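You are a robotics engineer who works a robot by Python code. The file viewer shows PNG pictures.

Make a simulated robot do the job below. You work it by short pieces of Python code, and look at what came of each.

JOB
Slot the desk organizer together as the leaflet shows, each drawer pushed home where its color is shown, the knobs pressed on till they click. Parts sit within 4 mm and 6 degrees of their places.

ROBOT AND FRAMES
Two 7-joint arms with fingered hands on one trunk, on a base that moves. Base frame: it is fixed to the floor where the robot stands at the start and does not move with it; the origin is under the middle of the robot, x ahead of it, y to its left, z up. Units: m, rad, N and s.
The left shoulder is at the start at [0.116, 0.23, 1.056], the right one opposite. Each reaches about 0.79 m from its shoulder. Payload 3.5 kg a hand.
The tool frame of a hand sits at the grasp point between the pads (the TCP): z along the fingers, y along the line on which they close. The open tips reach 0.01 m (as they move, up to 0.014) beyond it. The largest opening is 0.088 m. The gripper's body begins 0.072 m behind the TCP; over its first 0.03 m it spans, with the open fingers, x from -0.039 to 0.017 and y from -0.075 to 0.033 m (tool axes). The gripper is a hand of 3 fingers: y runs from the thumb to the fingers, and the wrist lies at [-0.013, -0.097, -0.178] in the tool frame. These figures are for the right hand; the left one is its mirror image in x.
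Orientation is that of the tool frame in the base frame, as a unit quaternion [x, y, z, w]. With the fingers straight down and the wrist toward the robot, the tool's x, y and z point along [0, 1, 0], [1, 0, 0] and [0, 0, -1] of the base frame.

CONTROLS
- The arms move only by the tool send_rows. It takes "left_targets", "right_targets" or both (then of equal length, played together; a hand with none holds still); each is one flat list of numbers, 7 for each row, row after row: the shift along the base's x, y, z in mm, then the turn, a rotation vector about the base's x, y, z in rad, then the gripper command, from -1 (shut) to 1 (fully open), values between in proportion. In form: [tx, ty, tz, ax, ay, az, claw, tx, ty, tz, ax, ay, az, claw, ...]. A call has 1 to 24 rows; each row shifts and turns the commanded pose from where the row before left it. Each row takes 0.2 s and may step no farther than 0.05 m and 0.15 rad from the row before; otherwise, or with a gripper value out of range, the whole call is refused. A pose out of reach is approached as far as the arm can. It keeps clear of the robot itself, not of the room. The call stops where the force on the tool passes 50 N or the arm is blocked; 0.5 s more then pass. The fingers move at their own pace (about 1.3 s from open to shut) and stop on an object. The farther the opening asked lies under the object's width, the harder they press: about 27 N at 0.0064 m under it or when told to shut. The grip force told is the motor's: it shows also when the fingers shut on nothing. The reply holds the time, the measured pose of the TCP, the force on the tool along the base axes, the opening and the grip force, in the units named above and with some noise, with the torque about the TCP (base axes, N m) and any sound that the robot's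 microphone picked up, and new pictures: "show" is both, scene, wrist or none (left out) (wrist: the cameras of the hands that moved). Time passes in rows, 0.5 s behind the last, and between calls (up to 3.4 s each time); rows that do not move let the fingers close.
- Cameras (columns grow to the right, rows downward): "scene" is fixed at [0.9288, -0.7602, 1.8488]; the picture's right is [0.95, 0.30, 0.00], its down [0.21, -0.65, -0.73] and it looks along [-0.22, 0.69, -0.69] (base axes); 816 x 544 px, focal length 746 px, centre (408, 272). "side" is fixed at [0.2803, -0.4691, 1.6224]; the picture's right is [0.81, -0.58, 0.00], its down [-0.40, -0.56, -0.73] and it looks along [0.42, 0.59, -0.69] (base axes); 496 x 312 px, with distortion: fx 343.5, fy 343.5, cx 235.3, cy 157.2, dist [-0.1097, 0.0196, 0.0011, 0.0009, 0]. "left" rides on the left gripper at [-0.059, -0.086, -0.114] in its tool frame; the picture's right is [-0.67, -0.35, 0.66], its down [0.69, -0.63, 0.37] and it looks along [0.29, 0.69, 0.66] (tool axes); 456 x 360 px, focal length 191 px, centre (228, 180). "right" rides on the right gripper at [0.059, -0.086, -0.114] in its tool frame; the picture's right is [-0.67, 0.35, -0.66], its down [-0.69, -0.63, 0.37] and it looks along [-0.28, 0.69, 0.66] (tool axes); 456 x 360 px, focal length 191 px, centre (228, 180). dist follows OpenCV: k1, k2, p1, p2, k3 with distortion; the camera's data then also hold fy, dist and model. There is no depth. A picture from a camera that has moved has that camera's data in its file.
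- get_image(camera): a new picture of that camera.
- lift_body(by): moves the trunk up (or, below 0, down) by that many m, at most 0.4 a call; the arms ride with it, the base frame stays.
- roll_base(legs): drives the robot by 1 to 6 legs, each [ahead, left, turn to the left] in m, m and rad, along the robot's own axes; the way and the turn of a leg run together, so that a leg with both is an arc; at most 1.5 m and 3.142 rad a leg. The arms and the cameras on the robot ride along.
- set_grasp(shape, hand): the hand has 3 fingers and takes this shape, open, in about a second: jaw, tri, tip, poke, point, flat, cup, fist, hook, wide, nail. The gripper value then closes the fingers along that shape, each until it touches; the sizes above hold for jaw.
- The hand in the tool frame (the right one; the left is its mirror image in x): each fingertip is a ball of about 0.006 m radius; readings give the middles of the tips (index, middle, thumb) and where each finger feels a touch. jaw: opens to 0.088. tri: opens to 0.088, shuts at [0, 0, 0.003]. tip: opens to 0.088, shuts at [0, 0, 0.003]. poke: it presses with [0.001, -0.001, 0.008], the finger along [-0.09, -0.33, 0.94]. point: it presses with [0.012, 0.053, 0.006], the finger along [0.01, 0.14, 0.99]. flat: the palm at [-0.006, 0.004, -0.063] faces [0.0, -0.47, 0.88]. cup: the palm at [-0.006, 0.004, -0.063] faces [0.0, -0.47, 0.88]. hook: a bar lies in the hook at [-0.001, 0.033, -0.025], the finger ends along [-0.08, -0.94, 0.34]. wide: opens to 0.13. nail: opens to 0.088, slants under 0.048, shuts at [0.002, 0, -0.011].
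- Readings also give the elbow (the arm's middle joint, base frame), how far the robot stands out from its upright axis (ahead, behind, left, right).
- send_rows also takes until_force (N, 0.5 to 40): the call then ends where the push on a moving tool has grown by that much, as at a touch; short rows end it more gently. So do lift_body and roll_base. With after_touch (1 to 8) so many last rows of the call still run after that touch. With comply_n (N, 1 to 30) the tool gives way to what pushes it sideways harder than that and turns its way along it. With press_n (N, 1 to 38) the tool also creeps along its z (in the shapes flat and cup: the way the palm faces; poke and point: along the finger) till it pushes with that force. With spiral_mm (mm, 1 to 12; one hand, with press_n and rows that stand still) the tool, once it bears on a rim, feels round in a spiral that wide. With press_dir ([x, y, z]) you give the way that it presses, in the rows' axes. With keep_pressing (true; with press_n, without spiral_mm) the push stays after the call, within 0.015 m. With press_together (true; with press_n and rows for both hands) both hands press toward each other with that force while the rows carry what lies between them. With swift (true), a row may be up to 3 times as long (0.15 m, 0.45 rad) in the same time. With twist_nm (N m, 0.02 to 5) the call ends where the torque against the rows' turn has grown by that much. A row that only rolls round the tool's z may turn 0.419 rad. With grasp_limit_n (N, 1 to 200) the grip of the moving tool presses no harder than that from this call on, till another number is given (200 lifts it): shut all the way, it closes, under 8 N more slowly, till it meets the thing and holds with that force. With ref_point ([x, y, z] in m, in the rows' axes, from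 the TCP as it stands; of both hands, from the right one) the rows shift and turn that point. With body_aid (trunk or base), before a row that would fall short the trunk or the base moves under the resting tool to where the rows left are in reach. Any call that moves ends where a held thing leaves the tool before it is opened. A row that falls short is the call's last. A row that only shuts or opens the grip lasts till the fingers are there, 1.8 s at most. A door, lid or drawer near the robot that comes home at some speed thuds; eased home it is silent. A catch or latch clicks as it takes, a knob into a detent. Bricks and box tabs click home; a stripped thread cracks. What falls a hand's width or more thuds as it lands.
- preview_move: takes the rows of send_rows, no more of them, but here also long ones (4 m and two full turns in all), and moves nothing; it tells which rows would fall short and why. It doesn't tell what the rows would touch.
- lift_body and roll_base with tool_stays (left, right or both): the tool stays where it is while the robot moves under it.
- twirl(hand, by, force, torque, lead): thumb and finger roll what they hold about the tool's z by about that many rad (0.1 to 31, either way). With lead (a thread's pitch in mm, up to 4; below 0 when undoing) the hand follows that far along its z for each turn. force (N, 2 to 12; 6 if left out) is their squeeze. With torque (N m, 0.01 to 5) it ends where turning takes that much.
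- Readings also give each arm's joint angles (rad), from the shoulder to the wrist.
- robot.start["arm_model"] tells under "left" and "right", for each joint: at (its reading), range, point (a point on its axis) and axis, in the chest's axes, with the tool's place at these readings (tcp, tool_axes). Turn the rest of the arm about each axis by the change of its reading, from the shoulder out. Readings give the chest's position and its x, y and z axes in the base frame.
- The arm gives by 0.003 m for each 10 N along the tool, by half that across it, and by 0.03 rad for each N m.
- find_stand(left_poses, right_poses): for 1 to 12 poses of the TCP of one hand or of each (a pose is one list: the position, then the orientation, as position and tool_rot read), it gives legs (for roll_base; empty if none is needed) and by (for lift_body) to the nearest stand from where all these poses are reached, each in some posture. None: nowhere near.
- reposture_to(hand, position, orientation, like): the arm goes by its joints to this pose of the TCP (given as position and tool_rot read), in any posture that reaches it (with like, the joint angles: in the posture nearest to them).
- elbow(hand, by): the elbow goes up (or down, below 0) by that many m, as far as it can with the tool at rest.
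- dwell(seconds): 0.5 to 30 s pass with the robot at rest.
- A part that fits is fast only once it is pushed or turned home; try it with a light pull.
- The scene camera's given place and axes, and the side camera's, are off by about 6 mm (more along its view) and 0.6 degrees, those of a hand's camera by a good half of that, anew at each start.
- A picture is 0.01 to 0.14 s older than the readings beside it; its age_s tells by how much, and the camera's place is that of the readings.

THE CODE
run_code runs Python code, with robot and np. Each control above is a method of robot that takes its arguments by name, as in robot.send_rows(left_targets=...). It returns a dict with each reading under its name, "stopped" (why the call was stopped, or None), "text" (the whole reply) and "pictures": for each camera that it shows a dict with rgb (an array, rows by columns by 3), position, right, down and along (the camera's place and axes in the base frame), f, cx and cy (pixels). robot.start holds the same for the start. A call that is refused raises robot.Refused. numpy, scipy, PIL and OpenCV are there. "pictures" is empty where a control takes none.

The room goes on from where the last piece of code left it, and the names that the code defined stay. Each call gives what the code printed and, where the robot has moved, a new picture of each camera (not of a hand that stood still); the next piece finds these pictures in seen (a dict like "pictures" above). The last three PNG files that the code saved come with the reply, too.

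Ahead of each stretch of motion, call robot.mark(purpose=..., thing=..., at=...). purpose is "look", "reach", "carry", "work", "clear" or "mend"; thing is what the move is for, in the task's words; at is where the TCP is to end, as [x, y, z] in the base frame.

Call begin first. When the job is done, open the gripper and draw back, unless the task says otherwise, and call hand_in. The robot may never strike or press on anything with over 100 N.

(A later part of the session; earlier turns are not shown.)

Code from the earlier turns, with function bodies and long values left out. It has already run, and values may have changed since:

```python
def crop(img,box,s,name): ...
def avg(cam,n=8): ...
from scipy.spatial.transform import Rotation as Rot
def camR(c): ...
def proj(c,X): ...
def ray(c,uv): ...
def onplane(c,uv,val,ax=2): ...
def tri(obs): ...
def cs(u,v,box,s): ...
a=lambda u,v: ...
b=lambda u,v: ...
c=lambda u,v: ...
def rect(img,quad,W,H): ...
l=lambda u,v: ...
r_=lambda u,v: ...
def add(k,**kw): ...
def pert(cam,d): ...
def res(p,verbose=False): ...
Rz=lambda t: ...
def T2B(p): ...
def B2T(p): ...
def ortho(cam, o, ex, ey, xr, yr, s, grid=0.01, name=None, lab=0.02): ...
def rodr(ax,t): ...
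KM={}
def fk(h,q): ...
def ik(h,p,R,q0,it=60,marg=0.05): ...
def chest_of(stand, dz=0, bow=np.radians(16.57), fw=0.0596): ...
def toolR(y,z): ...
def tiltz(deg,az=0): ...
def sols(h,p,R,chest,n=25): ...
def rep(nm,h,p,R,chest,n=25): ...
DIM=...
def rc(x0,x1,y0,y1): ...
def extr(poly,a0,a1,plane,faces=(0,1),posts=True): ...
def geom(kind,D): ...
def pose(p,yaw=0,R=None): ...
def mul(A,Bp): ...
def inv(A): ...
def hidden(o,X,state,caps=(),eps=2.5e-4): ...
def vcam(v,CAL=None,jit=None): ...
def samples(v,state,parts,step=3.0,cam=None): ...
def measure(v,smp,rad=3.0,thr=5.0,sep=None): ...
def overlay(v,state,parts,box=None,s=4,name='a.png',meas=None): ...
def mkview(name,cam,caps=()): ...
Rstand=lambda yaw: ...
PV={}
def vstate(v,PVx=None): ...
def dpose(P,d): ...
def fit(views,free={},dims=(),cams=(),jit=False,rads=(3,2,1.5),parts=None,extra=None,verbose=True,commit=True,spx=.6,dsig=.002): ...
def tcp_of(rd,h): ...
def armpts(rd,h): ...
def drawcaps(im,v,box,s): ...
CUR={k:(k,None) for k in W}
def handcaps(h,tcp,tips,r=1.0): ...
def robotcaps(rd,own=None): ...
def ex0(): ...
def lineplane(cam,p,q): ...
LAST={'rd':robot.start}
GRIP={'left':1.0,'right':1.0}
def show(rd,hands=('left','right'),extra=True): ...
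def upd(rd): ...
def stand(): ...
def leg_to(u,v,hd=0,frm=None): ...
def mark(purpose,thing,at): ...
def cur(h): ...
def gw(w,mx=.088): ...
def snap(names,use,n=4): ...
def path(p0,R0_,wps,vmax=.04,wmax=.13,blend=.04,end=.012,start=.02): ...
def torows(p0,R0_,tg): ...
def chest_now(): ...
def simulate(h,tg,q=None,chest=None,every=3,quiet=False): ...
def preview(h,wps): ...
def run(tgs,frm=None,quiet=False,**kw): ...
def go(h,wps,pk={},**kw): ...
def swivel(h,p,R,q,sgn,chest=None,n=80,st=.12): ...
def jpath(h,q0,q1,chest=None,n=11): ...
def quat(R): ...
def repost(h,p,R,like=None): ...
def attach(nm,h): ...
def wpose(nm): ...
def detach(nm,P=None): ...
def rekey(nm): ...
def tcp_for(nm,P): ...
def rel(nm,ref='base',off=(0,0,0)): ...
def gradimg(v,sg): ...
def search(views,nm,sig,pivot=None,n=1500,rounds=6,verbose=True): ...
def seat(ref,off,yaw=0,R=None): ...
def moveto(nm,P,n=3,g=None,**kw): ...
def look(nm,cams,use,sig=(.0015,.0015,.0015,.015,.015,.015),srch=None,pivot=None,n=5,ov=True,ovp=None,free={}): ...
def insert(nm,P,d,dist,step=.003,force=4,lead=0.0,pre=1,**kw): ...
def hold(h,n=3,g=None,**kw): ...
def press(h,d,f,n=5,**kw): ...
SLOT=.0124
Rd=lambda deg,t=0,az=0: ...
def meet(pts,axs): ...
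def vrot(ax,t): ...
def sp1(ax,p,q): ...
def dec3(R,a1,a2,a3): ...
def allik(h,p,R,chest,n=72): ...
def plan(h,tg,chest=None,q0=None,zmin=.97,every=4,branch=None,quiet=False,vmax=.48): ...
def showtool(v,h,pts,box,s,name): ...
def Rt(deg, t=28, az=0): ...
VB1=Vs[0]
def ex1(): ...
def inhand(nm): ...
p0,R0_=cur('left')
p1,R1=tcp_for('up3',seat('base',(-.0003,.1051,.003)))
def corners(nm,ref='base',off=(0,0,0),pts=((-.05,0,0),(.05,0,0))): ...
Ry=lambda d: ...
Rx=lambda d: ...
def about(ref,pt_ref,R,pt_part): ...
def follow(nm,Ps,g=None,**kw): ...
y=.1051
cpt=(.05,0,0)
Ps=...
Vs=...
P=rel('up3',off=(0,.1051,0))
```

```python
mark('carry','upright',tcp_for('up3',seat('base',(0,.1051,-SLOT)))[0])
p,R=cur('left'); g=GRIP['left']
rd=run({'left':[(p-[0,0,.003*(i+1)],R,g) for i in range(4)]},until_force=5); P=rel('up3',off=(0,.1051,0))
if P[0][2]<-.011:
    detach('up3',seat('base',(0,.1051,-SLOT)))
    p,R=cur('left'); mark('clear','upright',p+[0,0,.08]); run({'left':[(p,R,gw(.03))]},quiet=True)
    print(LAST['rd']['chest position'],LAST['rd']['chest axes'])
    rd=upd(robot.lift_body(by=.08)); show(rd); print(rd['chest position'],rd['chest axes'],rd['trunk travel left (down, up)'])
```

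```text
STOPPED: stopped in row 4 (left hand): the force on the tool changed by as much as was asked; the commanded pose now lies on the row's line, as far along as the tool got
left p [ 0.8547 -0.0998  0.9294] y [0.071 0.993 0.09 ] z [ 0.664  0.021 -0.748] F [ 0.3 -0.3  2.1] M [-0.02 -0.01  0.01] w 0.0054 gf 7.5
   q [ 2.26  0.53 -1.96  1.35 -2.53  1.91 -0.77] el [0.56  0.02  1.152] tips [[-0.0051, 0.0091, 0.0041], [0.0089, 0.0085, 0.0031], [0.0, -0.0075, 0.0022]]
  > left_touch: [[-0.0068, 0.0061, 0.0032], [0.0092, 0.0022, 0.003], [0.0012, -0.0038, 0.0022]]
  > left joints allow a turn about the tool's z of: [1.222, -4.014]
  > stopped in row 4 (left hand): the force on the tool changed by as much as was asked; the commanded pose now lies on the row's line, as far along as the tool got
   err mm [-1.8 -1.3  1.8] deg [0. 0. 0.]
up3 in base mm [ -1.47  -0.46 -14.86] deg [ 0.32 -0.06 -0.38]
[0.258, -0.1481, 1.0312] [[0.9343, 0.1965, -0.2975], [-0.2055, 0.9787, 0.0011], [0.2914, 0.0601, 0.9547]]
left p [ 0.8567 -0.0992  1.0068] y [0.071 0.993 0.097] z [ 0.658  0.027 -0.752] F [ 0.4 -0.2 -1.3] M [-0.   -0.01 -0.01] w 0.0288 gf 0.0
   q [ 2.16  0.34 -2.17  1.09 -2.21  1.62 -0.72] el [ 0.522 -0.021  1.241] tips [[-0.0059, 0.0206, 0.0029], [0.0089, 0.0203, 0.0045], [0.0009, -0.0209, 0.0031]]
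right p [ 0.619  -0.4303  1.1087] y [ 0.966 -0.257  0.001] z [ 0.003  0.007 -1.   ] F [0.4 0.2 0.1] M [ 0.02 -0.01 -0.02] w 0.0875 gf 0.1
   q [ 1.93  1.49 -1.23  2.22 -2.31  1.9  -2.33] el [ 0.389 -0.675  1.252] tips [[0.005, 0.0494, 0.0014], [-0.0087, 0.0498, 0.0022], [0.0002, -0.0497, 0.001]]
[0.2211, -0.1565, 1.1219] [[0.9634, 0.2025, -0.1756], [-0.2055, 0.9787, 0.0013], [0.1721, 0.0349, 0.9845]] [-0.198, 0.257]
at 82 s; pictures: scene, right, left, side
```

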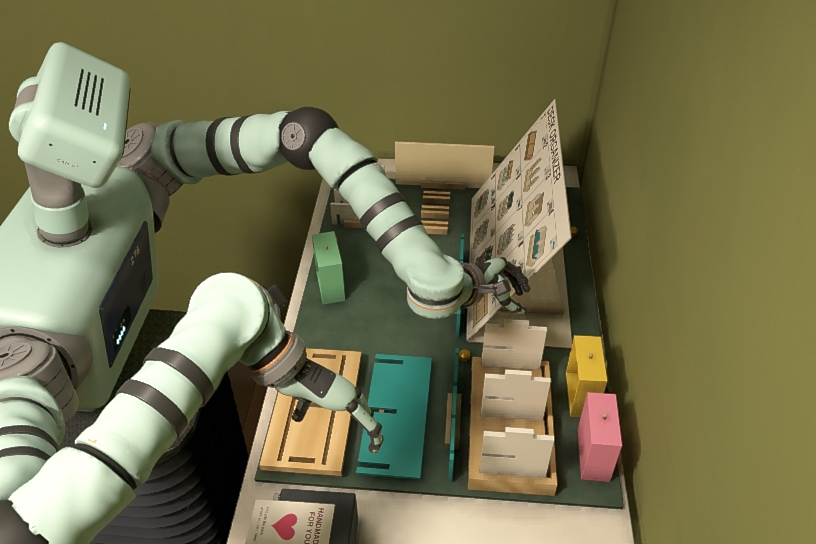

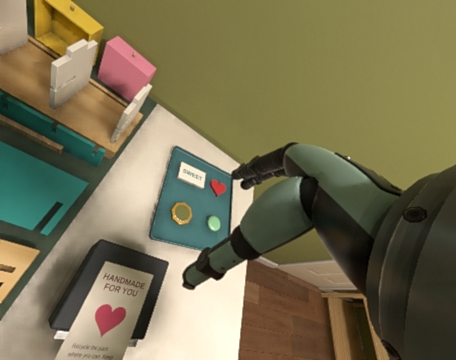

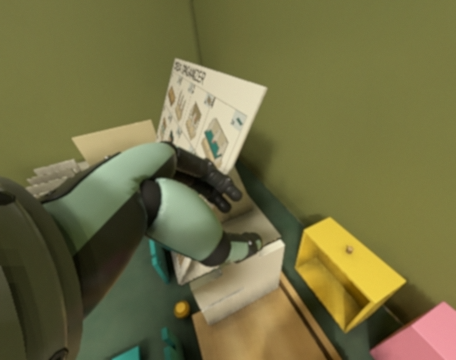

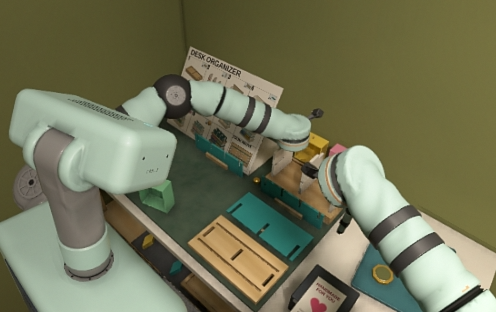

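```python
Vs=snap(['left','scene','right'],['up3','up1','up2','base','yellow','pink','longB','shelf','top'])
fit(Vs,{**{CUR[k][0]:(.001,.001,.001,.02,.01,.01) for k in('up1','up2','up3')},'base':(.001,.001,0,0,0,.005)},rads=(2.5,1.5),jit=True)
for k,y in(('up1',-.1051),('up2',0),('up3',.1051)): rel(k,off=(0,y,0))
LIFT=[(0,.0615,1.036,17.0),(.073,.0247,1.1219,10.1)]
def chest_l(u,v,hd=0,lift=0):
    a,b=np.array(LIFT[0]),np.array(LIFT[1]); x=a+(b-a)*lift/b[0]; return chest_of((u,v,np.radians(hd)),x[2]-1.0381,np.radians(x[3]),x[1])
def best(h,p,R,ch,br=1,zmin=.97):
    Q,E,Wp=allik(h,p,R,ch); lim=KM[h]['lim']
    ok=((E[:,2]>zmin)|(E[:,0]<.37))&(Q[:,1]>0)&(Q[:,2]<1)&(Q[:,5]*br>0) if len(Q) else []
    if not np.any(ok): return None
    Q=Q[ok]; mg=np.minimum(Q-lim[:,0],lim[:,1]-Q).min(1); j=mg.argmax(); return round(mg[j],2),round(Q[j,3],2)
Rb=toolR((1,0,0),tiltz(25,-90)); Rbp=toolR((0,1,0),tiltz(25))
for v in (-.198,-.26,-.32):
  for lf in (.073,.03,0,-.04):
    ch=chest_l(.16,v,0,lf); print(v,lf,'pick',best('left',(.6925,.4465,.907),Rbp,ch),'high',best('left',(.909,-.186,1.05),Rb,ch),'low',best('left',(.909,-.186,.926),Rb,ch))
```

```text
views: [('left', 347, 0.22), ('scene', 823, 0.16), ('right', 537, 0.18)]
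up1#23 [ 0.8531 -0.3088  0.8282] rv [ 0.2 -0.1 -0.2] moved [-0.3  0.1 -0.2  0.2 -0.1 -0.1] sd [0.5 0.5 0.5 0.3 0.3 0.2]
up2#28 [ 0.8537 -0.2039  0.8284] rv [ 0.3 -0.  -0.4] moved [ 0.2 -0.1  0.   0.3 -0.  -0.4] sd [0.6 0.4 0.5 0.3 0.3 0.2]
up3#45 [ 0.8537 -0.0987  0.8285] rv [ 0.4  0.  -0.1] moved [-0.5  0.2  0.2  0.4  0.   0. ] sd [0.3 0.5 0.5 0.3 0.2 0.2]
base [ 0.8539 -0.204   0.8408] rv [ 0.   0.  -0.1] moved [-0.1 -0.1  0.   0.   0.   0. ] sd [0.1 0.1 0.  0.  0.  0.1]
up1 in base mm [ -0.6    0.32 -12.58] deg [ 0.22 -0.06 -0.07]
up2 in base mm [ -0.19   0.13 -12.4 ] deg [ 0.25 -0.03 -0.29]
up3 in base mm [ -0.41   0.27 -12.22] deg [0.36 0.01 0.02]
-0.198 0.073 pick (np.float64(0.52), np.float64(1.39)) high None low (np.float64(0.1), np.float64(0.29))
-0.198 0.03 pick (np.float64(0.47), np.float64(1.52)) high (np.float64(0.28), np.float64(0.62)) low (np.float64(0.49), np.float64(0.78))
-0.198 0 pick (np.float64(0.57), np.float64(1.59)) high (np.float64(0.32), np.float64(0.71)) low (np.float64(0.59), np.float64(0.93))
-0.198 -0.04 pick (np.float64(0.56), np.float64(1.64)) high (np.float64(0.32), np.float64(0.75)) low (np.float64(0.64), np.float64(1.06))
-0.26 0.073 pick (np.float64(0.68), np.float64(1.12)) high (np.float64(0.22), np.float64(0.57)) low (np.float64(0.18), np.float64(0.59))
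-0.26 0.03 pick (np.float64(0.64), np.float64(1.26)) high (np.float64(0.3), np.float64(0.77)) low (np.float64(0.43), np.float64(0.9))
-0.26 0 pick (np.float64(0.61), np.float64(1.33)) high (np.float64(0.36), np.float64(0.84)) low (np.float64(0.51), np.float64(1.03))
-0.26 -0.04 pick (np.float64(0.61), np.float64(1.39)) high (np.float64(0.43), np.float64(0.87)) low (np.float64(0.56), np.float64(1.15))
-0.32 0.073 pick (np.float64(0.66), np.float64(0.7)) high (np.float64(0.35), np.float64(0.64)) low (np.float64(0.28), np.float64(0.65))
-0.32 0.03 pick (np.float64(0.88), np.float64(0.91)) high (np.float64(0.45), np.float64(0.82)) low (np.float64(0.33), np.float64(0.94))
-0.32 0 pick (np.float64(0.83), np.float64(1.0)) high (np.float64(0.5), np.float64(0.88)) low (np.float64(0.37), np.float64(1.07))
-0.32 -0.04 pick (np.float64(0.72), np.float64(1.08)) high (np.float64(0.54), np.float64(0.92)) low (np.float64(0.42), np.float64(1.18))
at 82 s; pictures: none, as the robot has not moved
```

```python
g=gw(.03); pgk=np.array([.7103-.019,.4465,.81+.112-.015])
p,R=cur('left')
w=[((.76,-.06,1.03),Rbp,g),((.70,.15,1.04),Rbp,g),((pgk[0]-.008,pgk[1],1.04),Rbp,g)]
preview('left',w)
mark('reach','back panel',pgk)
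rd=go('left',w,quiet=True)
rd=upd(robot.lift_body(by=-.085)); show(rd); print(B2T(rd['chest position']),rd['chest axes'],rd['trunk travel left (down, up)'])
Vs=snap(['left','scene'],['back','s2','s3','s4','blue'])
DIM['kT']=.005
fit(Vs+[VB1],{'back':(.002,.002,.001,0.01,0.0,.005),'blue':(.002,.002,.0005,0,0,.02)},dims=['kL','kH','kT'],rads=(3,2,1.5),jit=True)
overlay(Vs[0],vstate(Vs[0]),Vs[0]['use'],(100,20,456,360),3,'a.png')
```

```text
every row is in reach
left fingertips at the last pose, as now bent (base frame): [[0.578, 0.598, 1.042], [0.566, 0.595, 1.035], [0.582, 0.556, 1.04]]
left p [0.6807 0.446  0.9602] y [-0.002  1.    -0.006] z [ 0.427 -0.004 -0.904] F [0.1 1.7 0.4] M [ 0.03  0.03 -0.01] w 0.0288 gf 0.0
   q [ 1.3   1.99 -1.06  1.61 -2.33  1.4  -1.65] el [0.301 0.324 1.124] tips [[-0.0059, 0.0206, 0.0029], [0.0089, 0.0203, 0.0045], [0.0009, -0.0209, 0.0031]]
right p [ 0.6178 -0.4279  1.0265] y [ 0.966 -0.257  0.006] z [ 0.007  0.004 -1.   ] F [ 0.4  0.1 -1.3] M [ 0.    0.01 -0.02] w 0.0875 gf 0.2
   q [ 2.02  1.57 -1.04  2.31 -2.32  2.08 -2.39] el [ 0.415 -0.677  1.142] tips [[0.005, 0.0494, 0.0014], [-0.0087, 0.0498, 0.0022], [0.0002, -0.0497, 0.001]]
[ 0.2221 -0.1967  1.0255] [[0.9327, 0.1956, -0.303], [-0.2055, 0.9787, -0.0007], [0.2964, 0.0629, 0.953]] [-0.113, 0.342]
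views: [('left', 341, 0.25), ('scene', 47, 0.18), ('left', 431, 0.28)]
back [0.7106 0.4466 0.8102] rv [-0.  0. 90.] moved [-0.  -0.2  0.1 -0.1  0.   0.1] sd [0.3 0.4 0.6 0.2 0.  0.1]
blue [0.9123 0.4357 0.9084] rv [ 67.2  70.6 -67.2] moved [-1.5  0.5  0.2  0.   0.   3.4] sd [0.5 0.4 0.4 0.  0.  0.3]
{'kL': (np.float64(217.3), np.float64(0.6)), 'kH': (np.float64(112.2), np.float64(0.6)), 'kT': (np.float64(6.5), np.float64(0.3))}
at 89 s; pictures: scene, right, left, side, a.png
```

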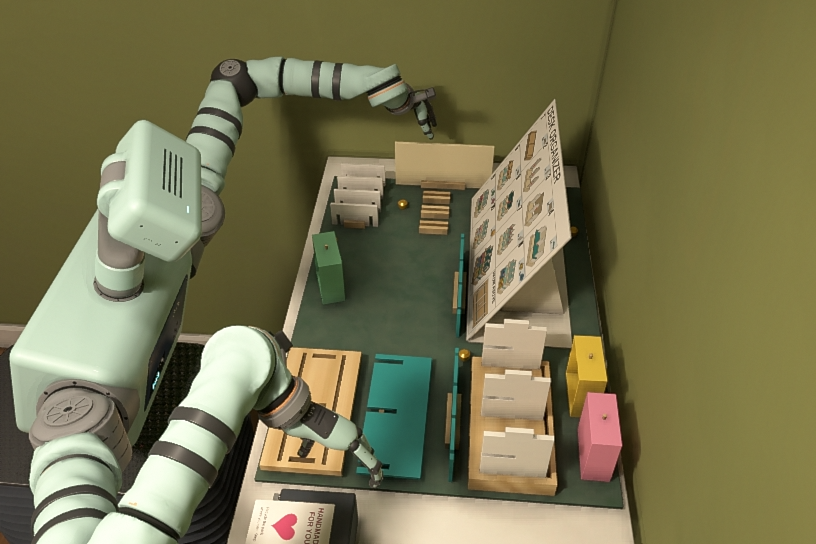

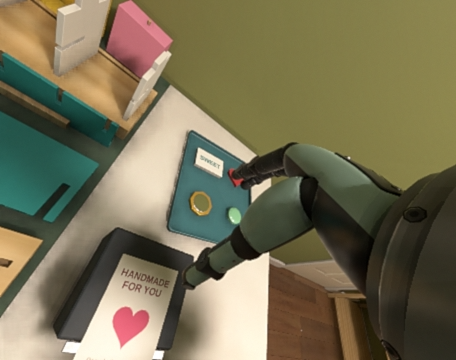

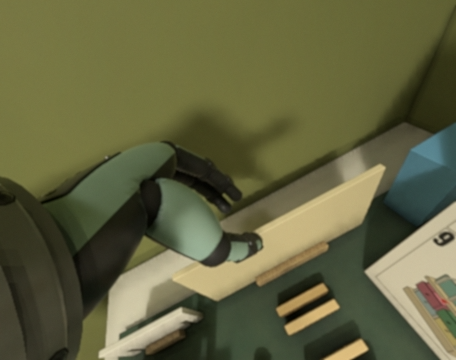

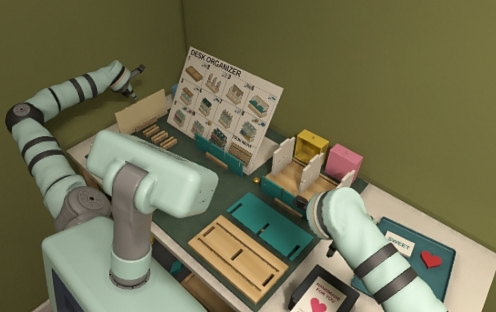

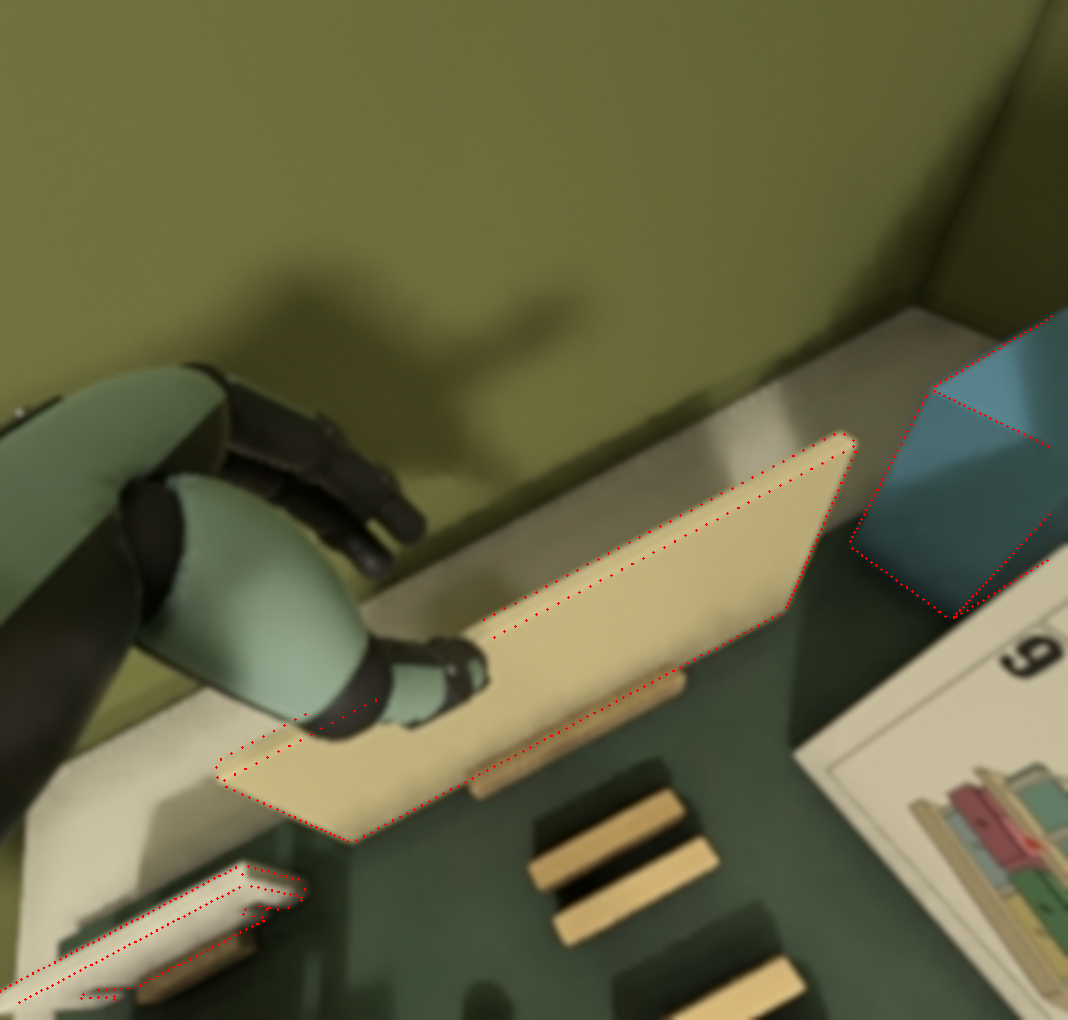

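```python
DIM['kT']=.006
pgk=np.array([.7106-.019,.4466+.0003,.8102+.1122-.015])
rd=go('left',[(pgk,Rbp,gw(.018))],dict(vmax=.02,start=.015,end=.008),quiet=True)
print(cur('left')[0]-pgk)
gk=gw(.0018)
rd=run({'left':[(pgk,Rbp,gw(.018)),(pgk,Rbp,gk),(pgk,Rbp,gk),(pgk,Rbp,gk),(pgk,Rbp,gk)]})
attach('back','left')
mark('carry','back panel',(.909,-.185,.926))
rd=go('left',[(pgk+[0,0,.035],Rbp,gk)],dict(vmax=.012,start=.006,end=.008))
Vs=look('back',['left','scene'],['back','s4','blue'],srch=(.002,.002,.002,.04,.08,.06),pivot=(0,.019,.097),ov=True,ovp=['back']); inhand('back'); corners('back','mat',pts=((0,-.109,0),(0,.109,0)))
```

```text
[ 0.0006  0.0002 -0.0027]
left p [0.6917 0.4469 0.9086] y [0.    1.    0.001] z [ 0.426  0.001 -0.905] F [0.5 0.9 0.1] M [-0.03  0.01 -0.01] w 0.0019 gf 4.9
   q [ 1.23  1.93 -1.12  1.61 -2.36  1.28 -1.5 ] el [0.318 0.327 1.11 ] tips [[-0.0062, 0.0056, 0.004], [0.0083, 0.0059, 0.0032], [-0.0007, -0.0077, 0.0021]]
  > left_mean force: [-0.2, -0.06, -0.08]
  > left_touch: [[-0.0059, 0.0027, 0.0035], [0.009, 0.0022, 0.0027], [0.0001, -0.0037, 0.0014]]
  > right_mean force: [0.06, -0.06, 0.05]
  > left joints allow a turn about the tool's z of: [1.047, -1.571]
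   err mm [0.1 0.  1.2] deg [ 0.07 -0.2  -0.02]
left p [0.6921 0.4477 0.9421] y [ 0.     1.    -0.007] z [ 0.422 -0.006 -0.907] F [-0.9 -0.3 -0.5] M [-0.    0.03 -0.01] w 0.0036 gf 6.7
   q [ 1.27  1.95 -1.06  1.58 -2.34  1.38 -1.62] el [0.317 0.324 1.116] tips [[-0.0054, 0.0058, 0.0028], [0.0083, 0.0059, 0.0032], [0.0, -0.009, 0.0027]]
  > left_touch: [[-0.0053, 0.0018, 0.0027], [0.0086, 0.0018, 0.0029], [0.0001, -0.0042, 0.0017]]
  > left joints allow a turn about the tool's z of: [0.873, -1.396]
   err mm [ 0.5  0.8 -0.3] deg [-0.37  0.07 -0.  ]
search back 215.4 -> 541.8 [ 0.4 -0.4  0.6  0.2 11.4 -0.4]
views: [('left', 342, 0.29), ('scene', 50, 0.17)]
back#47 [ 0.0441 -0.0024  0.0911] rv [-106.4 -105.3   35.2] moved [ 0.5 -1.   0.  -0.1  0.5 -0.1] sd [0.3 0.2 0.4 0.2 0.3 0.2]
   twist -0.6  lean 0.1
   corners [array([ 60.1, 380.2,  11.9]), array([-153. ,  379. ,   57.9])]
at 93 s; pictures: scene, left, side, a.png, b.png
```

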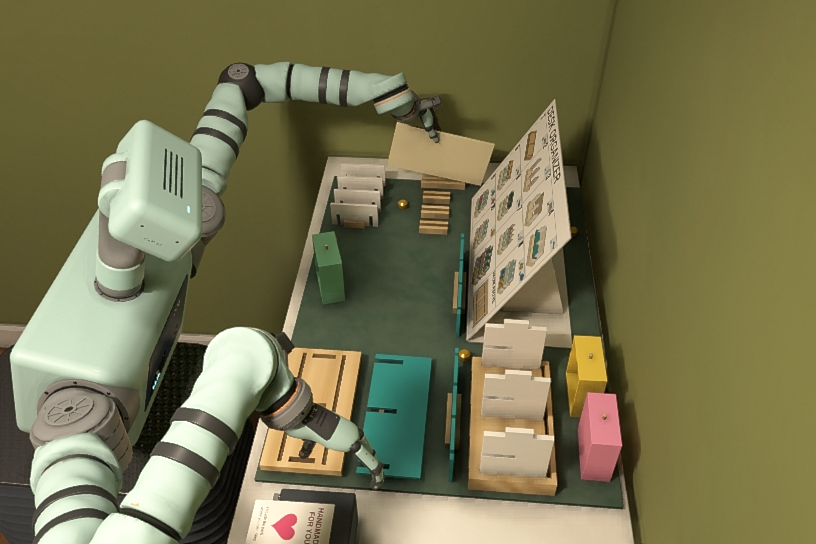

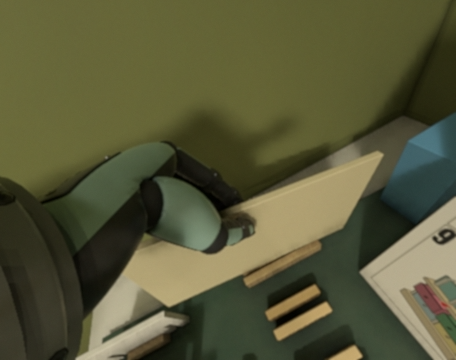

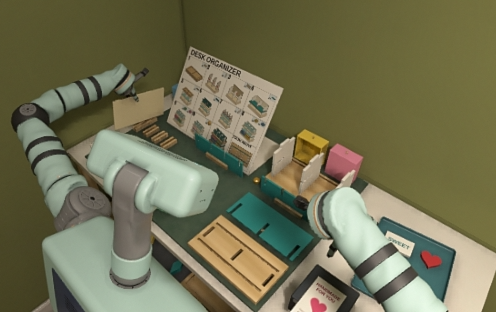

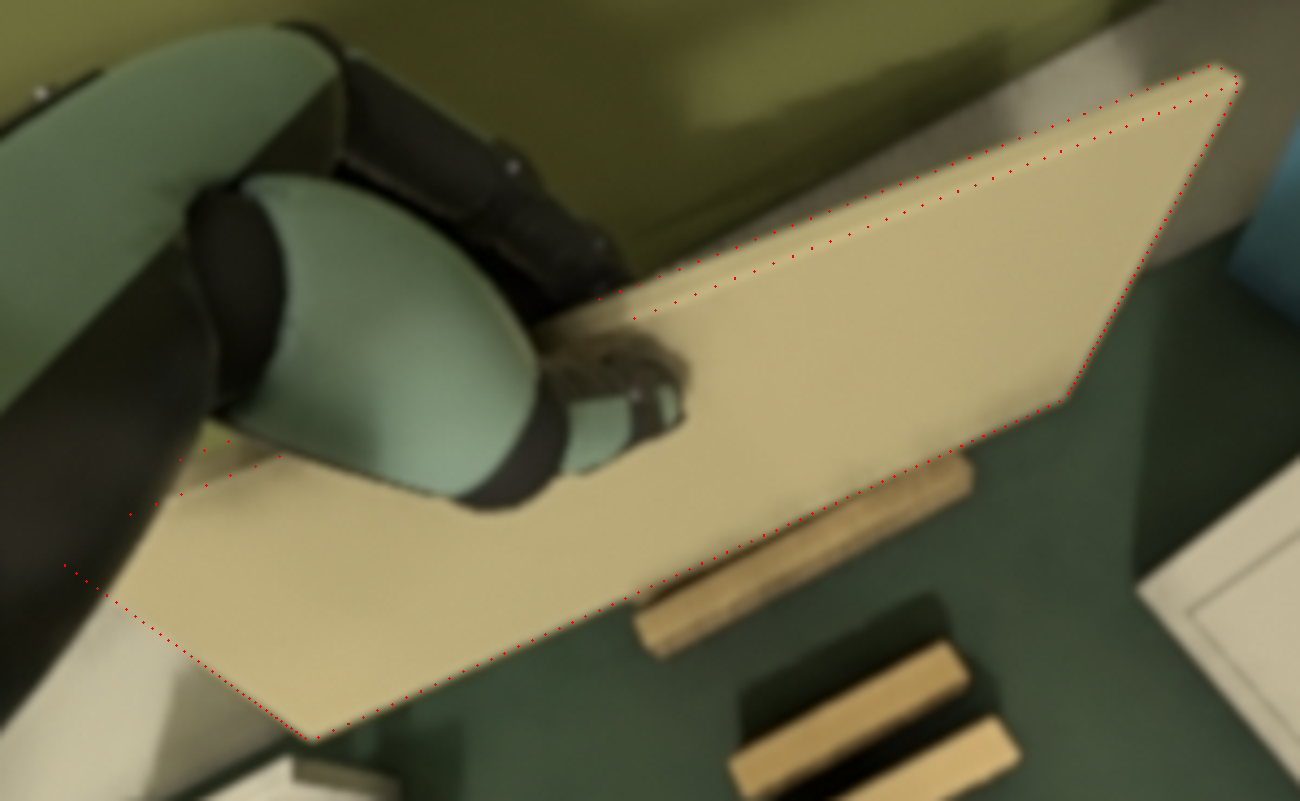

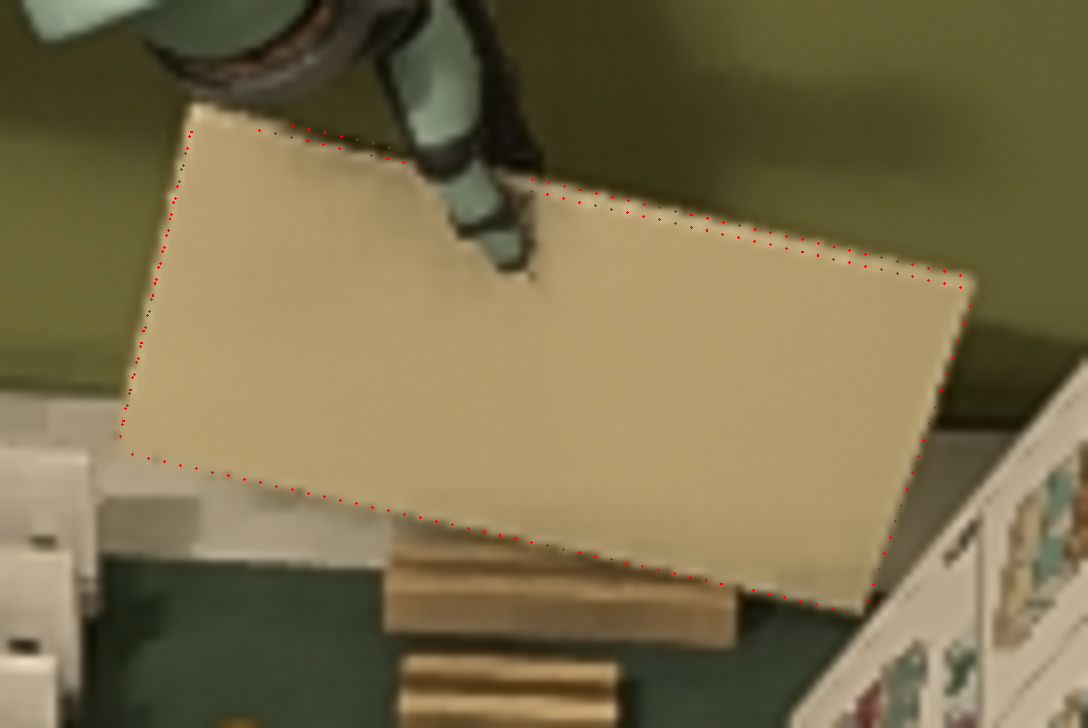

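```python
def grip_in(nm):
    P=inv(PV[CUR[nm][0]]); Wp=wpose(nm); print('   TCP in part mm',(P[0]*1e3).round(1),'part axes z',Wp[1][:,2].round(3))
grip_in('back')
rd=upd(robot.dwell(seconds=1.5)); print(rd['left_fingertips'],rd['left_grip_width'],rd['left_gripper_force'],rd['text'].split('left_mean')[1][:40])
Vs=look('back',['left','scene'],['back','s4','blue'],srch=(.001,.001,.001,.02,.08,.04),pivot=(0,.019,.097),ov=False); inhand('back'); grip_in('back')
```

```text
TCP in part mm [ 1.7 19.8 99.3] part axes z [0.211 0.015 0.977]
[[-0.0047, 0.0057, 0.0033], [0.0091, 0.0071, 0.0029], [-0.0001, -0.0083, 0.0018]] 0.002 4.0  force: [-0.15, -0.18, -0.81]
left_ft_to
search back 437.8 -> 560.6 [ 0.4  1.7 -0.1  2.1 -0.8  0.6]
views: [('left', 339, 0.31), ('scene', 48, 0.21)]
back#48 [ 0.0435 -0.0045  0.0917] rv [-105.  -106.1   32.9] moved [ 0.3 -1.1  0.2 -0.1  0.3 -0.1] sd [0.3 0.2 0.4 0.2 0.3 0.2]
   twist -0.1  lean 2.1
   TCP in part mm [ 1.  19.8 99.7] part axes z [0.203 0.037 0.979]
at 94 s; pictures: scene, side
```

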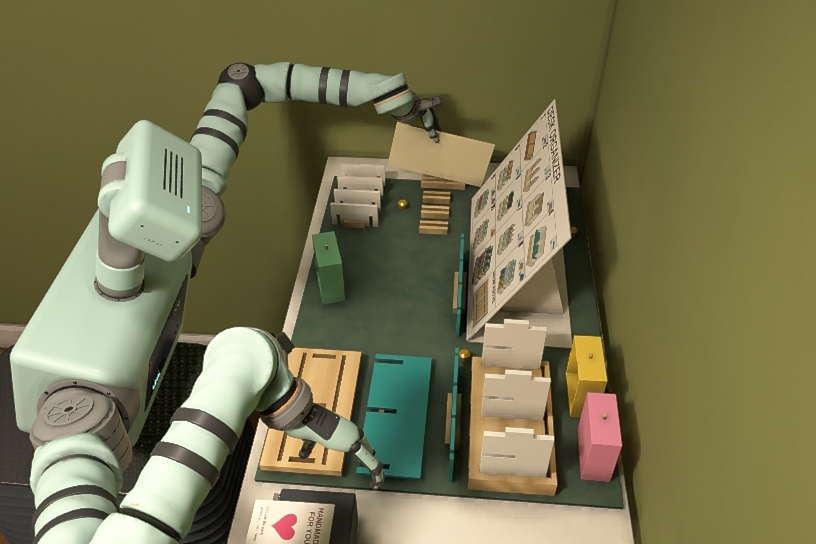

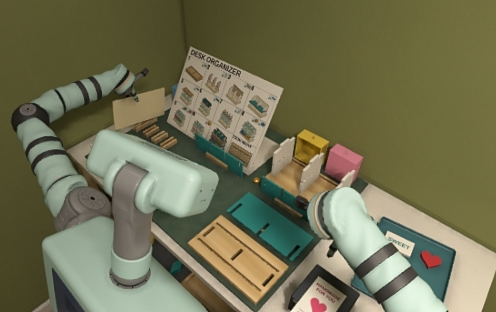

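```python
p,R=cur('left'); Rz90=lambda d:Rz(np.radians(d))@Rbp
w=[(p+[0,0,.05],Rbp,gk),((.675,.33,1.045),Rbp,gk),((.68,.05,1.075),Rz90(-55),gk),((.74,-.16,1.10),Rz90(-90),gk),((.875,-.185,1.10),Rz90(-90),gk),((.918,-.185,1.085),Rz90(-90),gk),((.918,-.185,1.02),Rz90(-90),gk)]
tg=path(p,R,w,vmax=.035,start=.008,end=.008,blend=.025,wmax=.1)
pl=plan('left',tg,q0=LAST['rd']['left_joint angles'],every=5); preview('left',w)
```

```text
cost 2.33 min margin 0.12
   0 [0.692 0.448 0.95 ] [ 1.04  1.91 -0.85  1.57 -2.37  1.36 -1.58] el [0.32 0.33 1.13] wr [0.61 0.35 1.11]
   5 [0.677 0.341 1.039] [ 0.68  1.97 -0.18  1.83 -2.49  1.85 -1.67] el [0.32 0.32 1.16] wr [0.59 0.24 1.19]
   10 [0.677 0.197 1.059] [ 1.16  1.71 -0.3   2.08 -2.66  2.16 -1.99] el [0.36 0.33 1.11] wr [0.56 0.15 1.22]
   15 [0.681 0.053 1.075] [ 1.71  1.52 -0.72  2.13 -2.44  2.   -2.03] el [0.42 0.3  1.12] wr [0.55 0.07 1.23]
   20 [ 0.726 -0.11   1.094] [ 2.04  1.13 -1.03  1.82 -2.22  1.67 -2.15] el [0.51 0.21 1.14] wr [ 0.62 -0.04  1.25]
   25 [ 0.858 -0.182  1.1  ] [ 2.14  0.7  -1.16  1.   -2.04  1.44 -2.58] el [0.56 0.08 1.15] wr [ 0.76 -0.1   1.26]
   30 [ 0.918 -0.185  1.02 ] [ 2.04  0.53 -1.18  0.67 -1.97  1.25 -2.73] el [0.58 0.03 1.11] wr [ 0.82 -0.1   1.18]
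every row is in reach
left fingertips at the last pose, as now bent (base frame): [[0.944, 0.001, 1.018], [0.943, 0.014, 1.013], [0.929, 0.003, 1.018]]
at 94 s; pictures: scene, side
```

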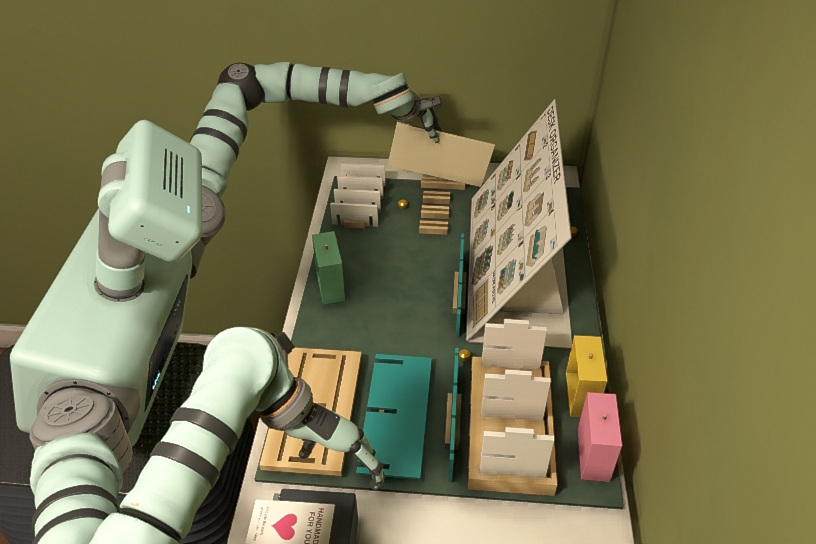

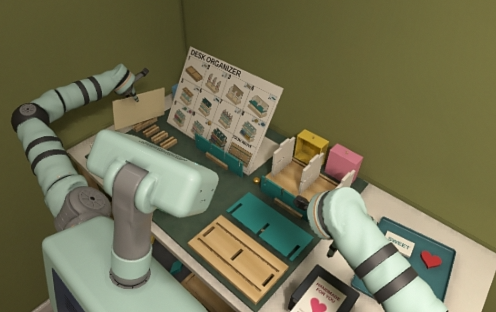

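```python
rd=go('left',w[:-1],dict(vmax=.035,start=.008,end=.008,blend=.025,wmax=.1))
UB=['back','base','up1','up2','up3','yellow','pink']
Vs=look('back',['left','scene','right'],UB,srch=(.002,.002,.002,.04,.1,.06),pivot=(0,.019,.097),ov=True,ovp=UB[:5]); inhand('back'); grip_in('back'); rel('back',off=(.0553,0,0)); corners('back',off=(.0553,0,0),pts=((0,-.109,0),(0,.109,0)))
```

```text
left p [ 0.9191 -0.1887  1.0867] y [ 1.    -0.002  0.006] z [ 0.004 -0.421 -0.907] F [ 0.7  0.1 -0.4] M [ 0.    0.01 -0.01] w 0.0016 gf 1.6
   q [ 2.25  0.37 -1.41  0.22 -1.64  1.35 -3.02] el [ 0.555 -0.032  1.148] tips [[-0.0047, 0.0057, 0.0033], [0.009, 0.0055, 0.0026], [-0.0013, -0.0086, 0.0032]]
  > left_touch: [[-0.0048, 0.0021, 0.0041], [0.0092, 0.0019, 0.0036], [-0.001, -0.0039, 0.0028]]
  > left joints allow a turn about the tool's z of: [0.0, 0.0]
   err mm [ 1.1 -3.7  1.7] deg [ 0.09 -0.32 -0.09]
search back 234.7 -> 649.8 [ 2.1 -0.5  4.5  0.6 12.   0.2]
views: [('left', 495, 0.22), ('scene', 612, 0.19), ('right', 234, 0.22)]
back#49 [ 0.0632 -0.0055  0.0853] rv [-96.9 -98.3  41.6] moved [-0.   0.2 -0.1  0.   0.  -0. ] sd [0.3 0.2 0.4 0.1 0.2 0.1]
   twist -0.4  lean 2.7
   TCP in part mm [  1.   22.4 103.9] part axes z [ 0.032 -0.402  0.915]
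back in base mm [  4.93  36.84 141.91] deg [23.71  2.16 -1.19]
   corners [array([  1.9, -62.9,  98.1]), array([  8. , 136.6, 185.7])]
at 102 s; pictures: scene, left, side, a.png, b.png, c.png
```

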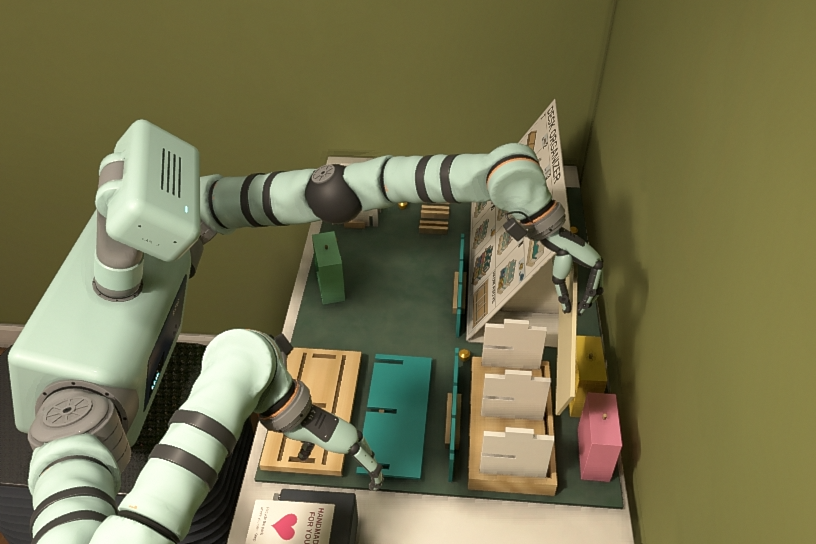

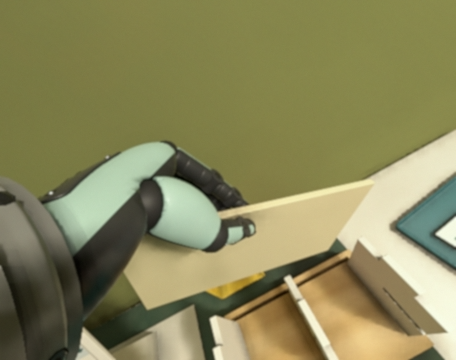

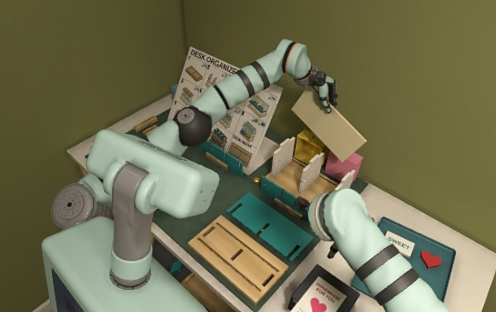

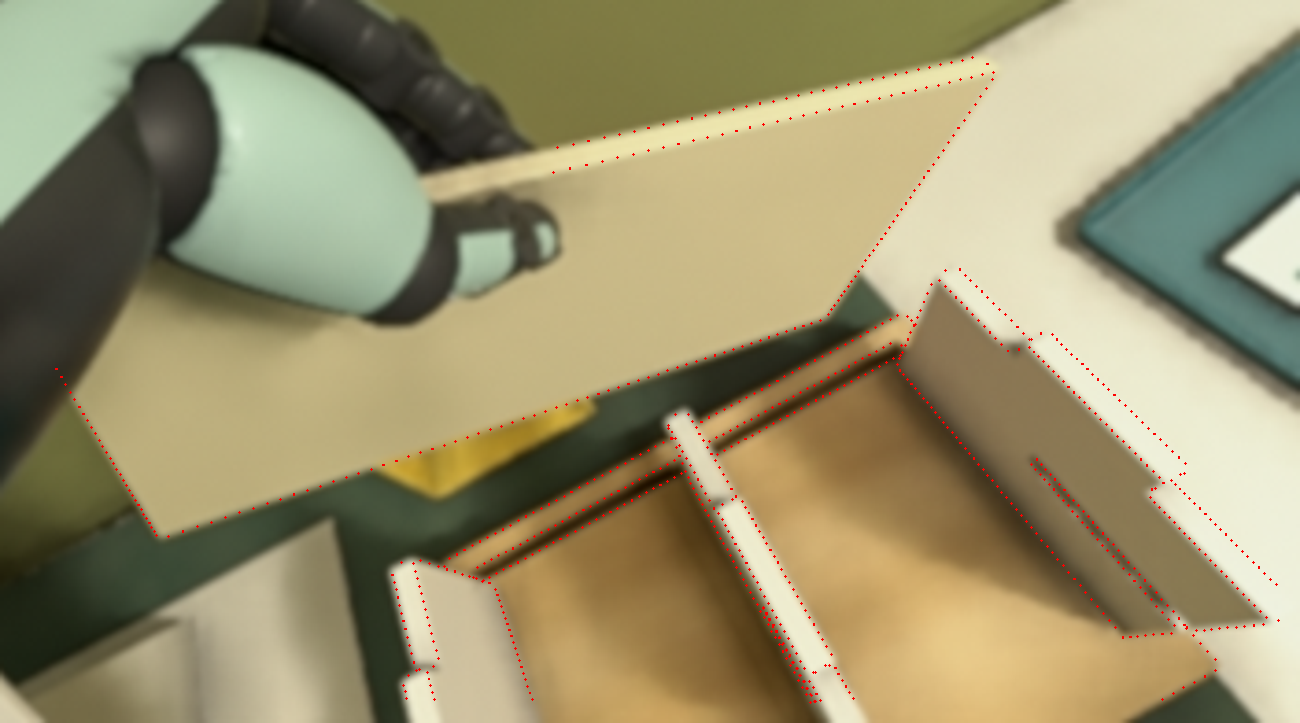

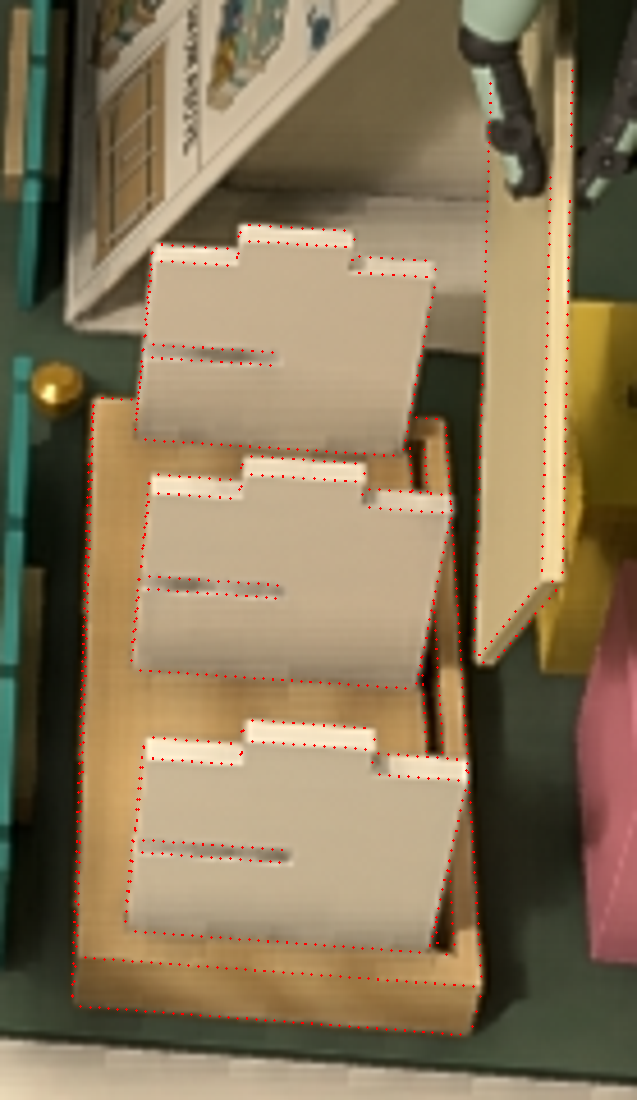

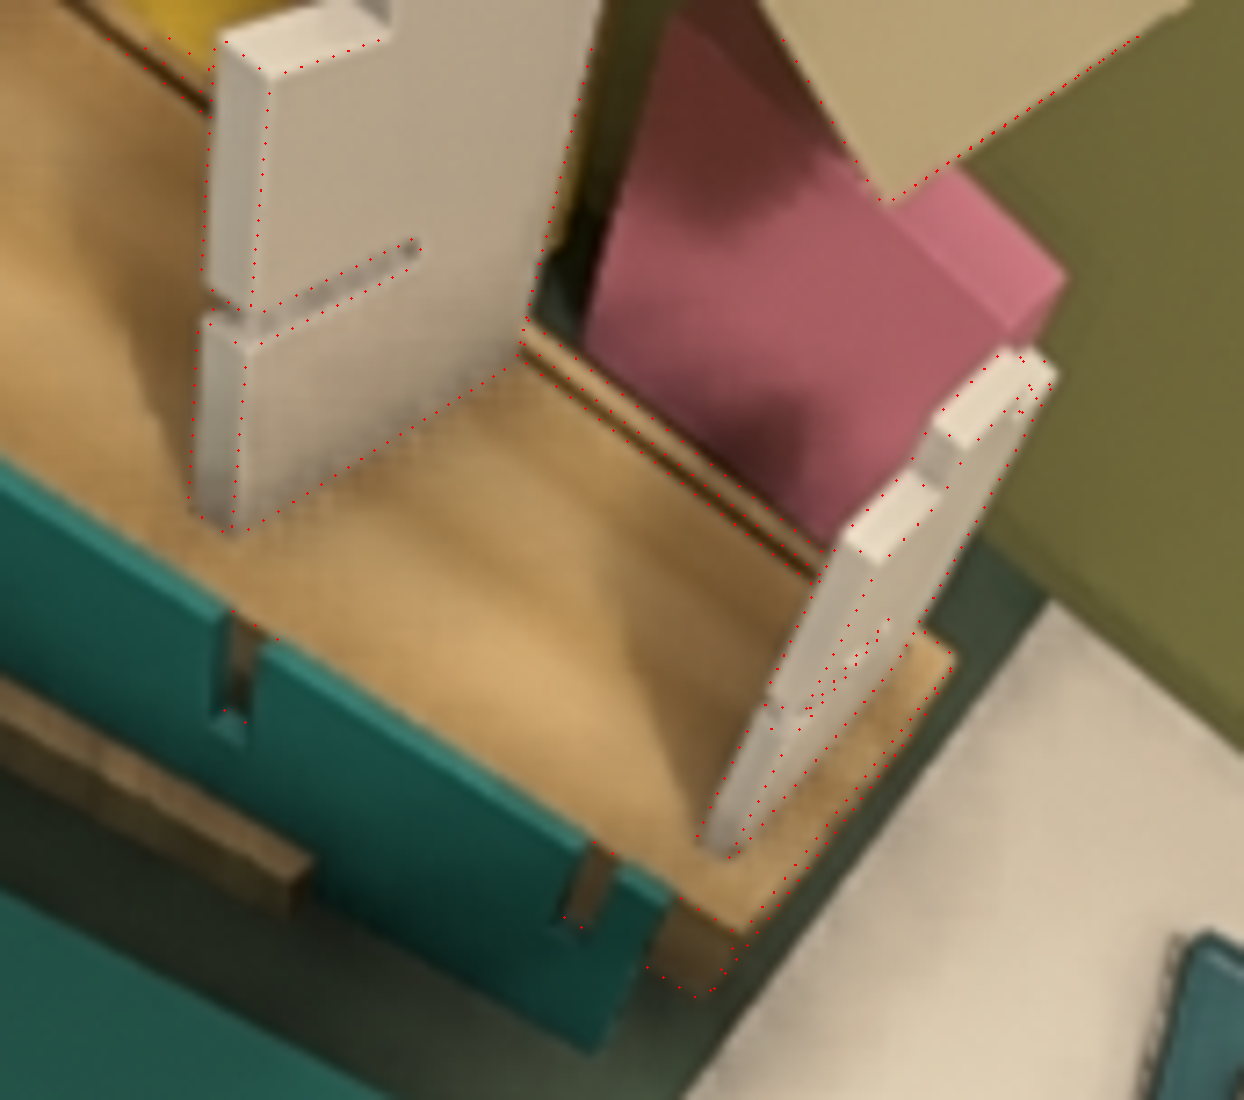

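```python
BX=.0553; ck=(0,-.109,0)
p0,R0_=cur('left')
pa,Ra=tcp_for('back',about('base',(BX+.004,-.075,.05),Rx(23.7),ck)); pb,Rb_=tcp_for('back',about('base',(BX+.0015,-.085,.005),Rx(23.7),ck))
print(pa,pb)
rd=go('left',[(pa,Ra,gk),(pb,Rb_,gk)],dict(vmax=.02,start=.008,end=.006,blend=.01))
CK=((0,-.109,0),(0,.109,0))
Vs=look('back',['left','scene','right'],UB,srch=(.002,.002,.002,.03,.05,.04),pivot=(0,.022,.104),ov=True,ovp=UB[:5]); inhand('back'); grip_in('back'); rel('back',off=(BX,0,0)); corners('back',off=(BX,0,0),pts=CK)
```

```text
[ 0.9142 -0.2006  1.0387] [ 0.9117 -0.2106  0.9937]
left p [ 0.9125 -0.2078  0.9914] y [0.999 0.009 0.043] z [ 0.043 -0.418 -0.907] F [-0.6  0.  -0.5] M [-0.01 -0.01 -0.01] w 0.0011 gf 1.7
   q [ 2.09  0.6  -1.48  0.89 -1.79  1.03 -2.45] el [0.573 0.049 1.114] tips [[-0.0047, 0.0057, 0.0033], [0.009, 0.0055, 0.0026], [-0.0004, -0.0086, 0.0033]]
  > left_touch: [[-0.0052, 0.0022, 0.0038], [0.0089, 0.0021, 0.0034], [0.0003, -0.0039, 0.0027]]
  > left joints allow a turn about the tool's z of: [0.349, -0.524]
   err mm [ 0.8  2.8 -2.3] deg [ 0.2   0.22 -0.08]
search back 570.8 -> 596.3 [ 0.5 -0.6 -1.1 -0.5 -0.3  0.3]
views: [('left', 557, 0.19), ('scene', 556, 0.17), ('right', 233, 0.24)]
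back#50 [ 0.0636 -0.0056  0.0853] rv [-97.  -98.4  41.8] moved [ 0.3 -0.5  0.7  0.3  0.3 -0.2] sd [0.3 0.2 0.3 0.2 0.2 0.1]
   twist -0.4  lean 2.6
   TCP in part mm [  1.4  22.1 104.2] part axes z [-0.001 -0.405  0.914]
back in base mm [ 1.88 18.38 46.4 ] deg [23.9   0.   -0.08]
   corners [array([  1.7, -81.3,   2.2]), array([  2. , 118. ,  90.6])]
at 105 s; pictures: scene, left, side, a.png, b.png, c.png
```

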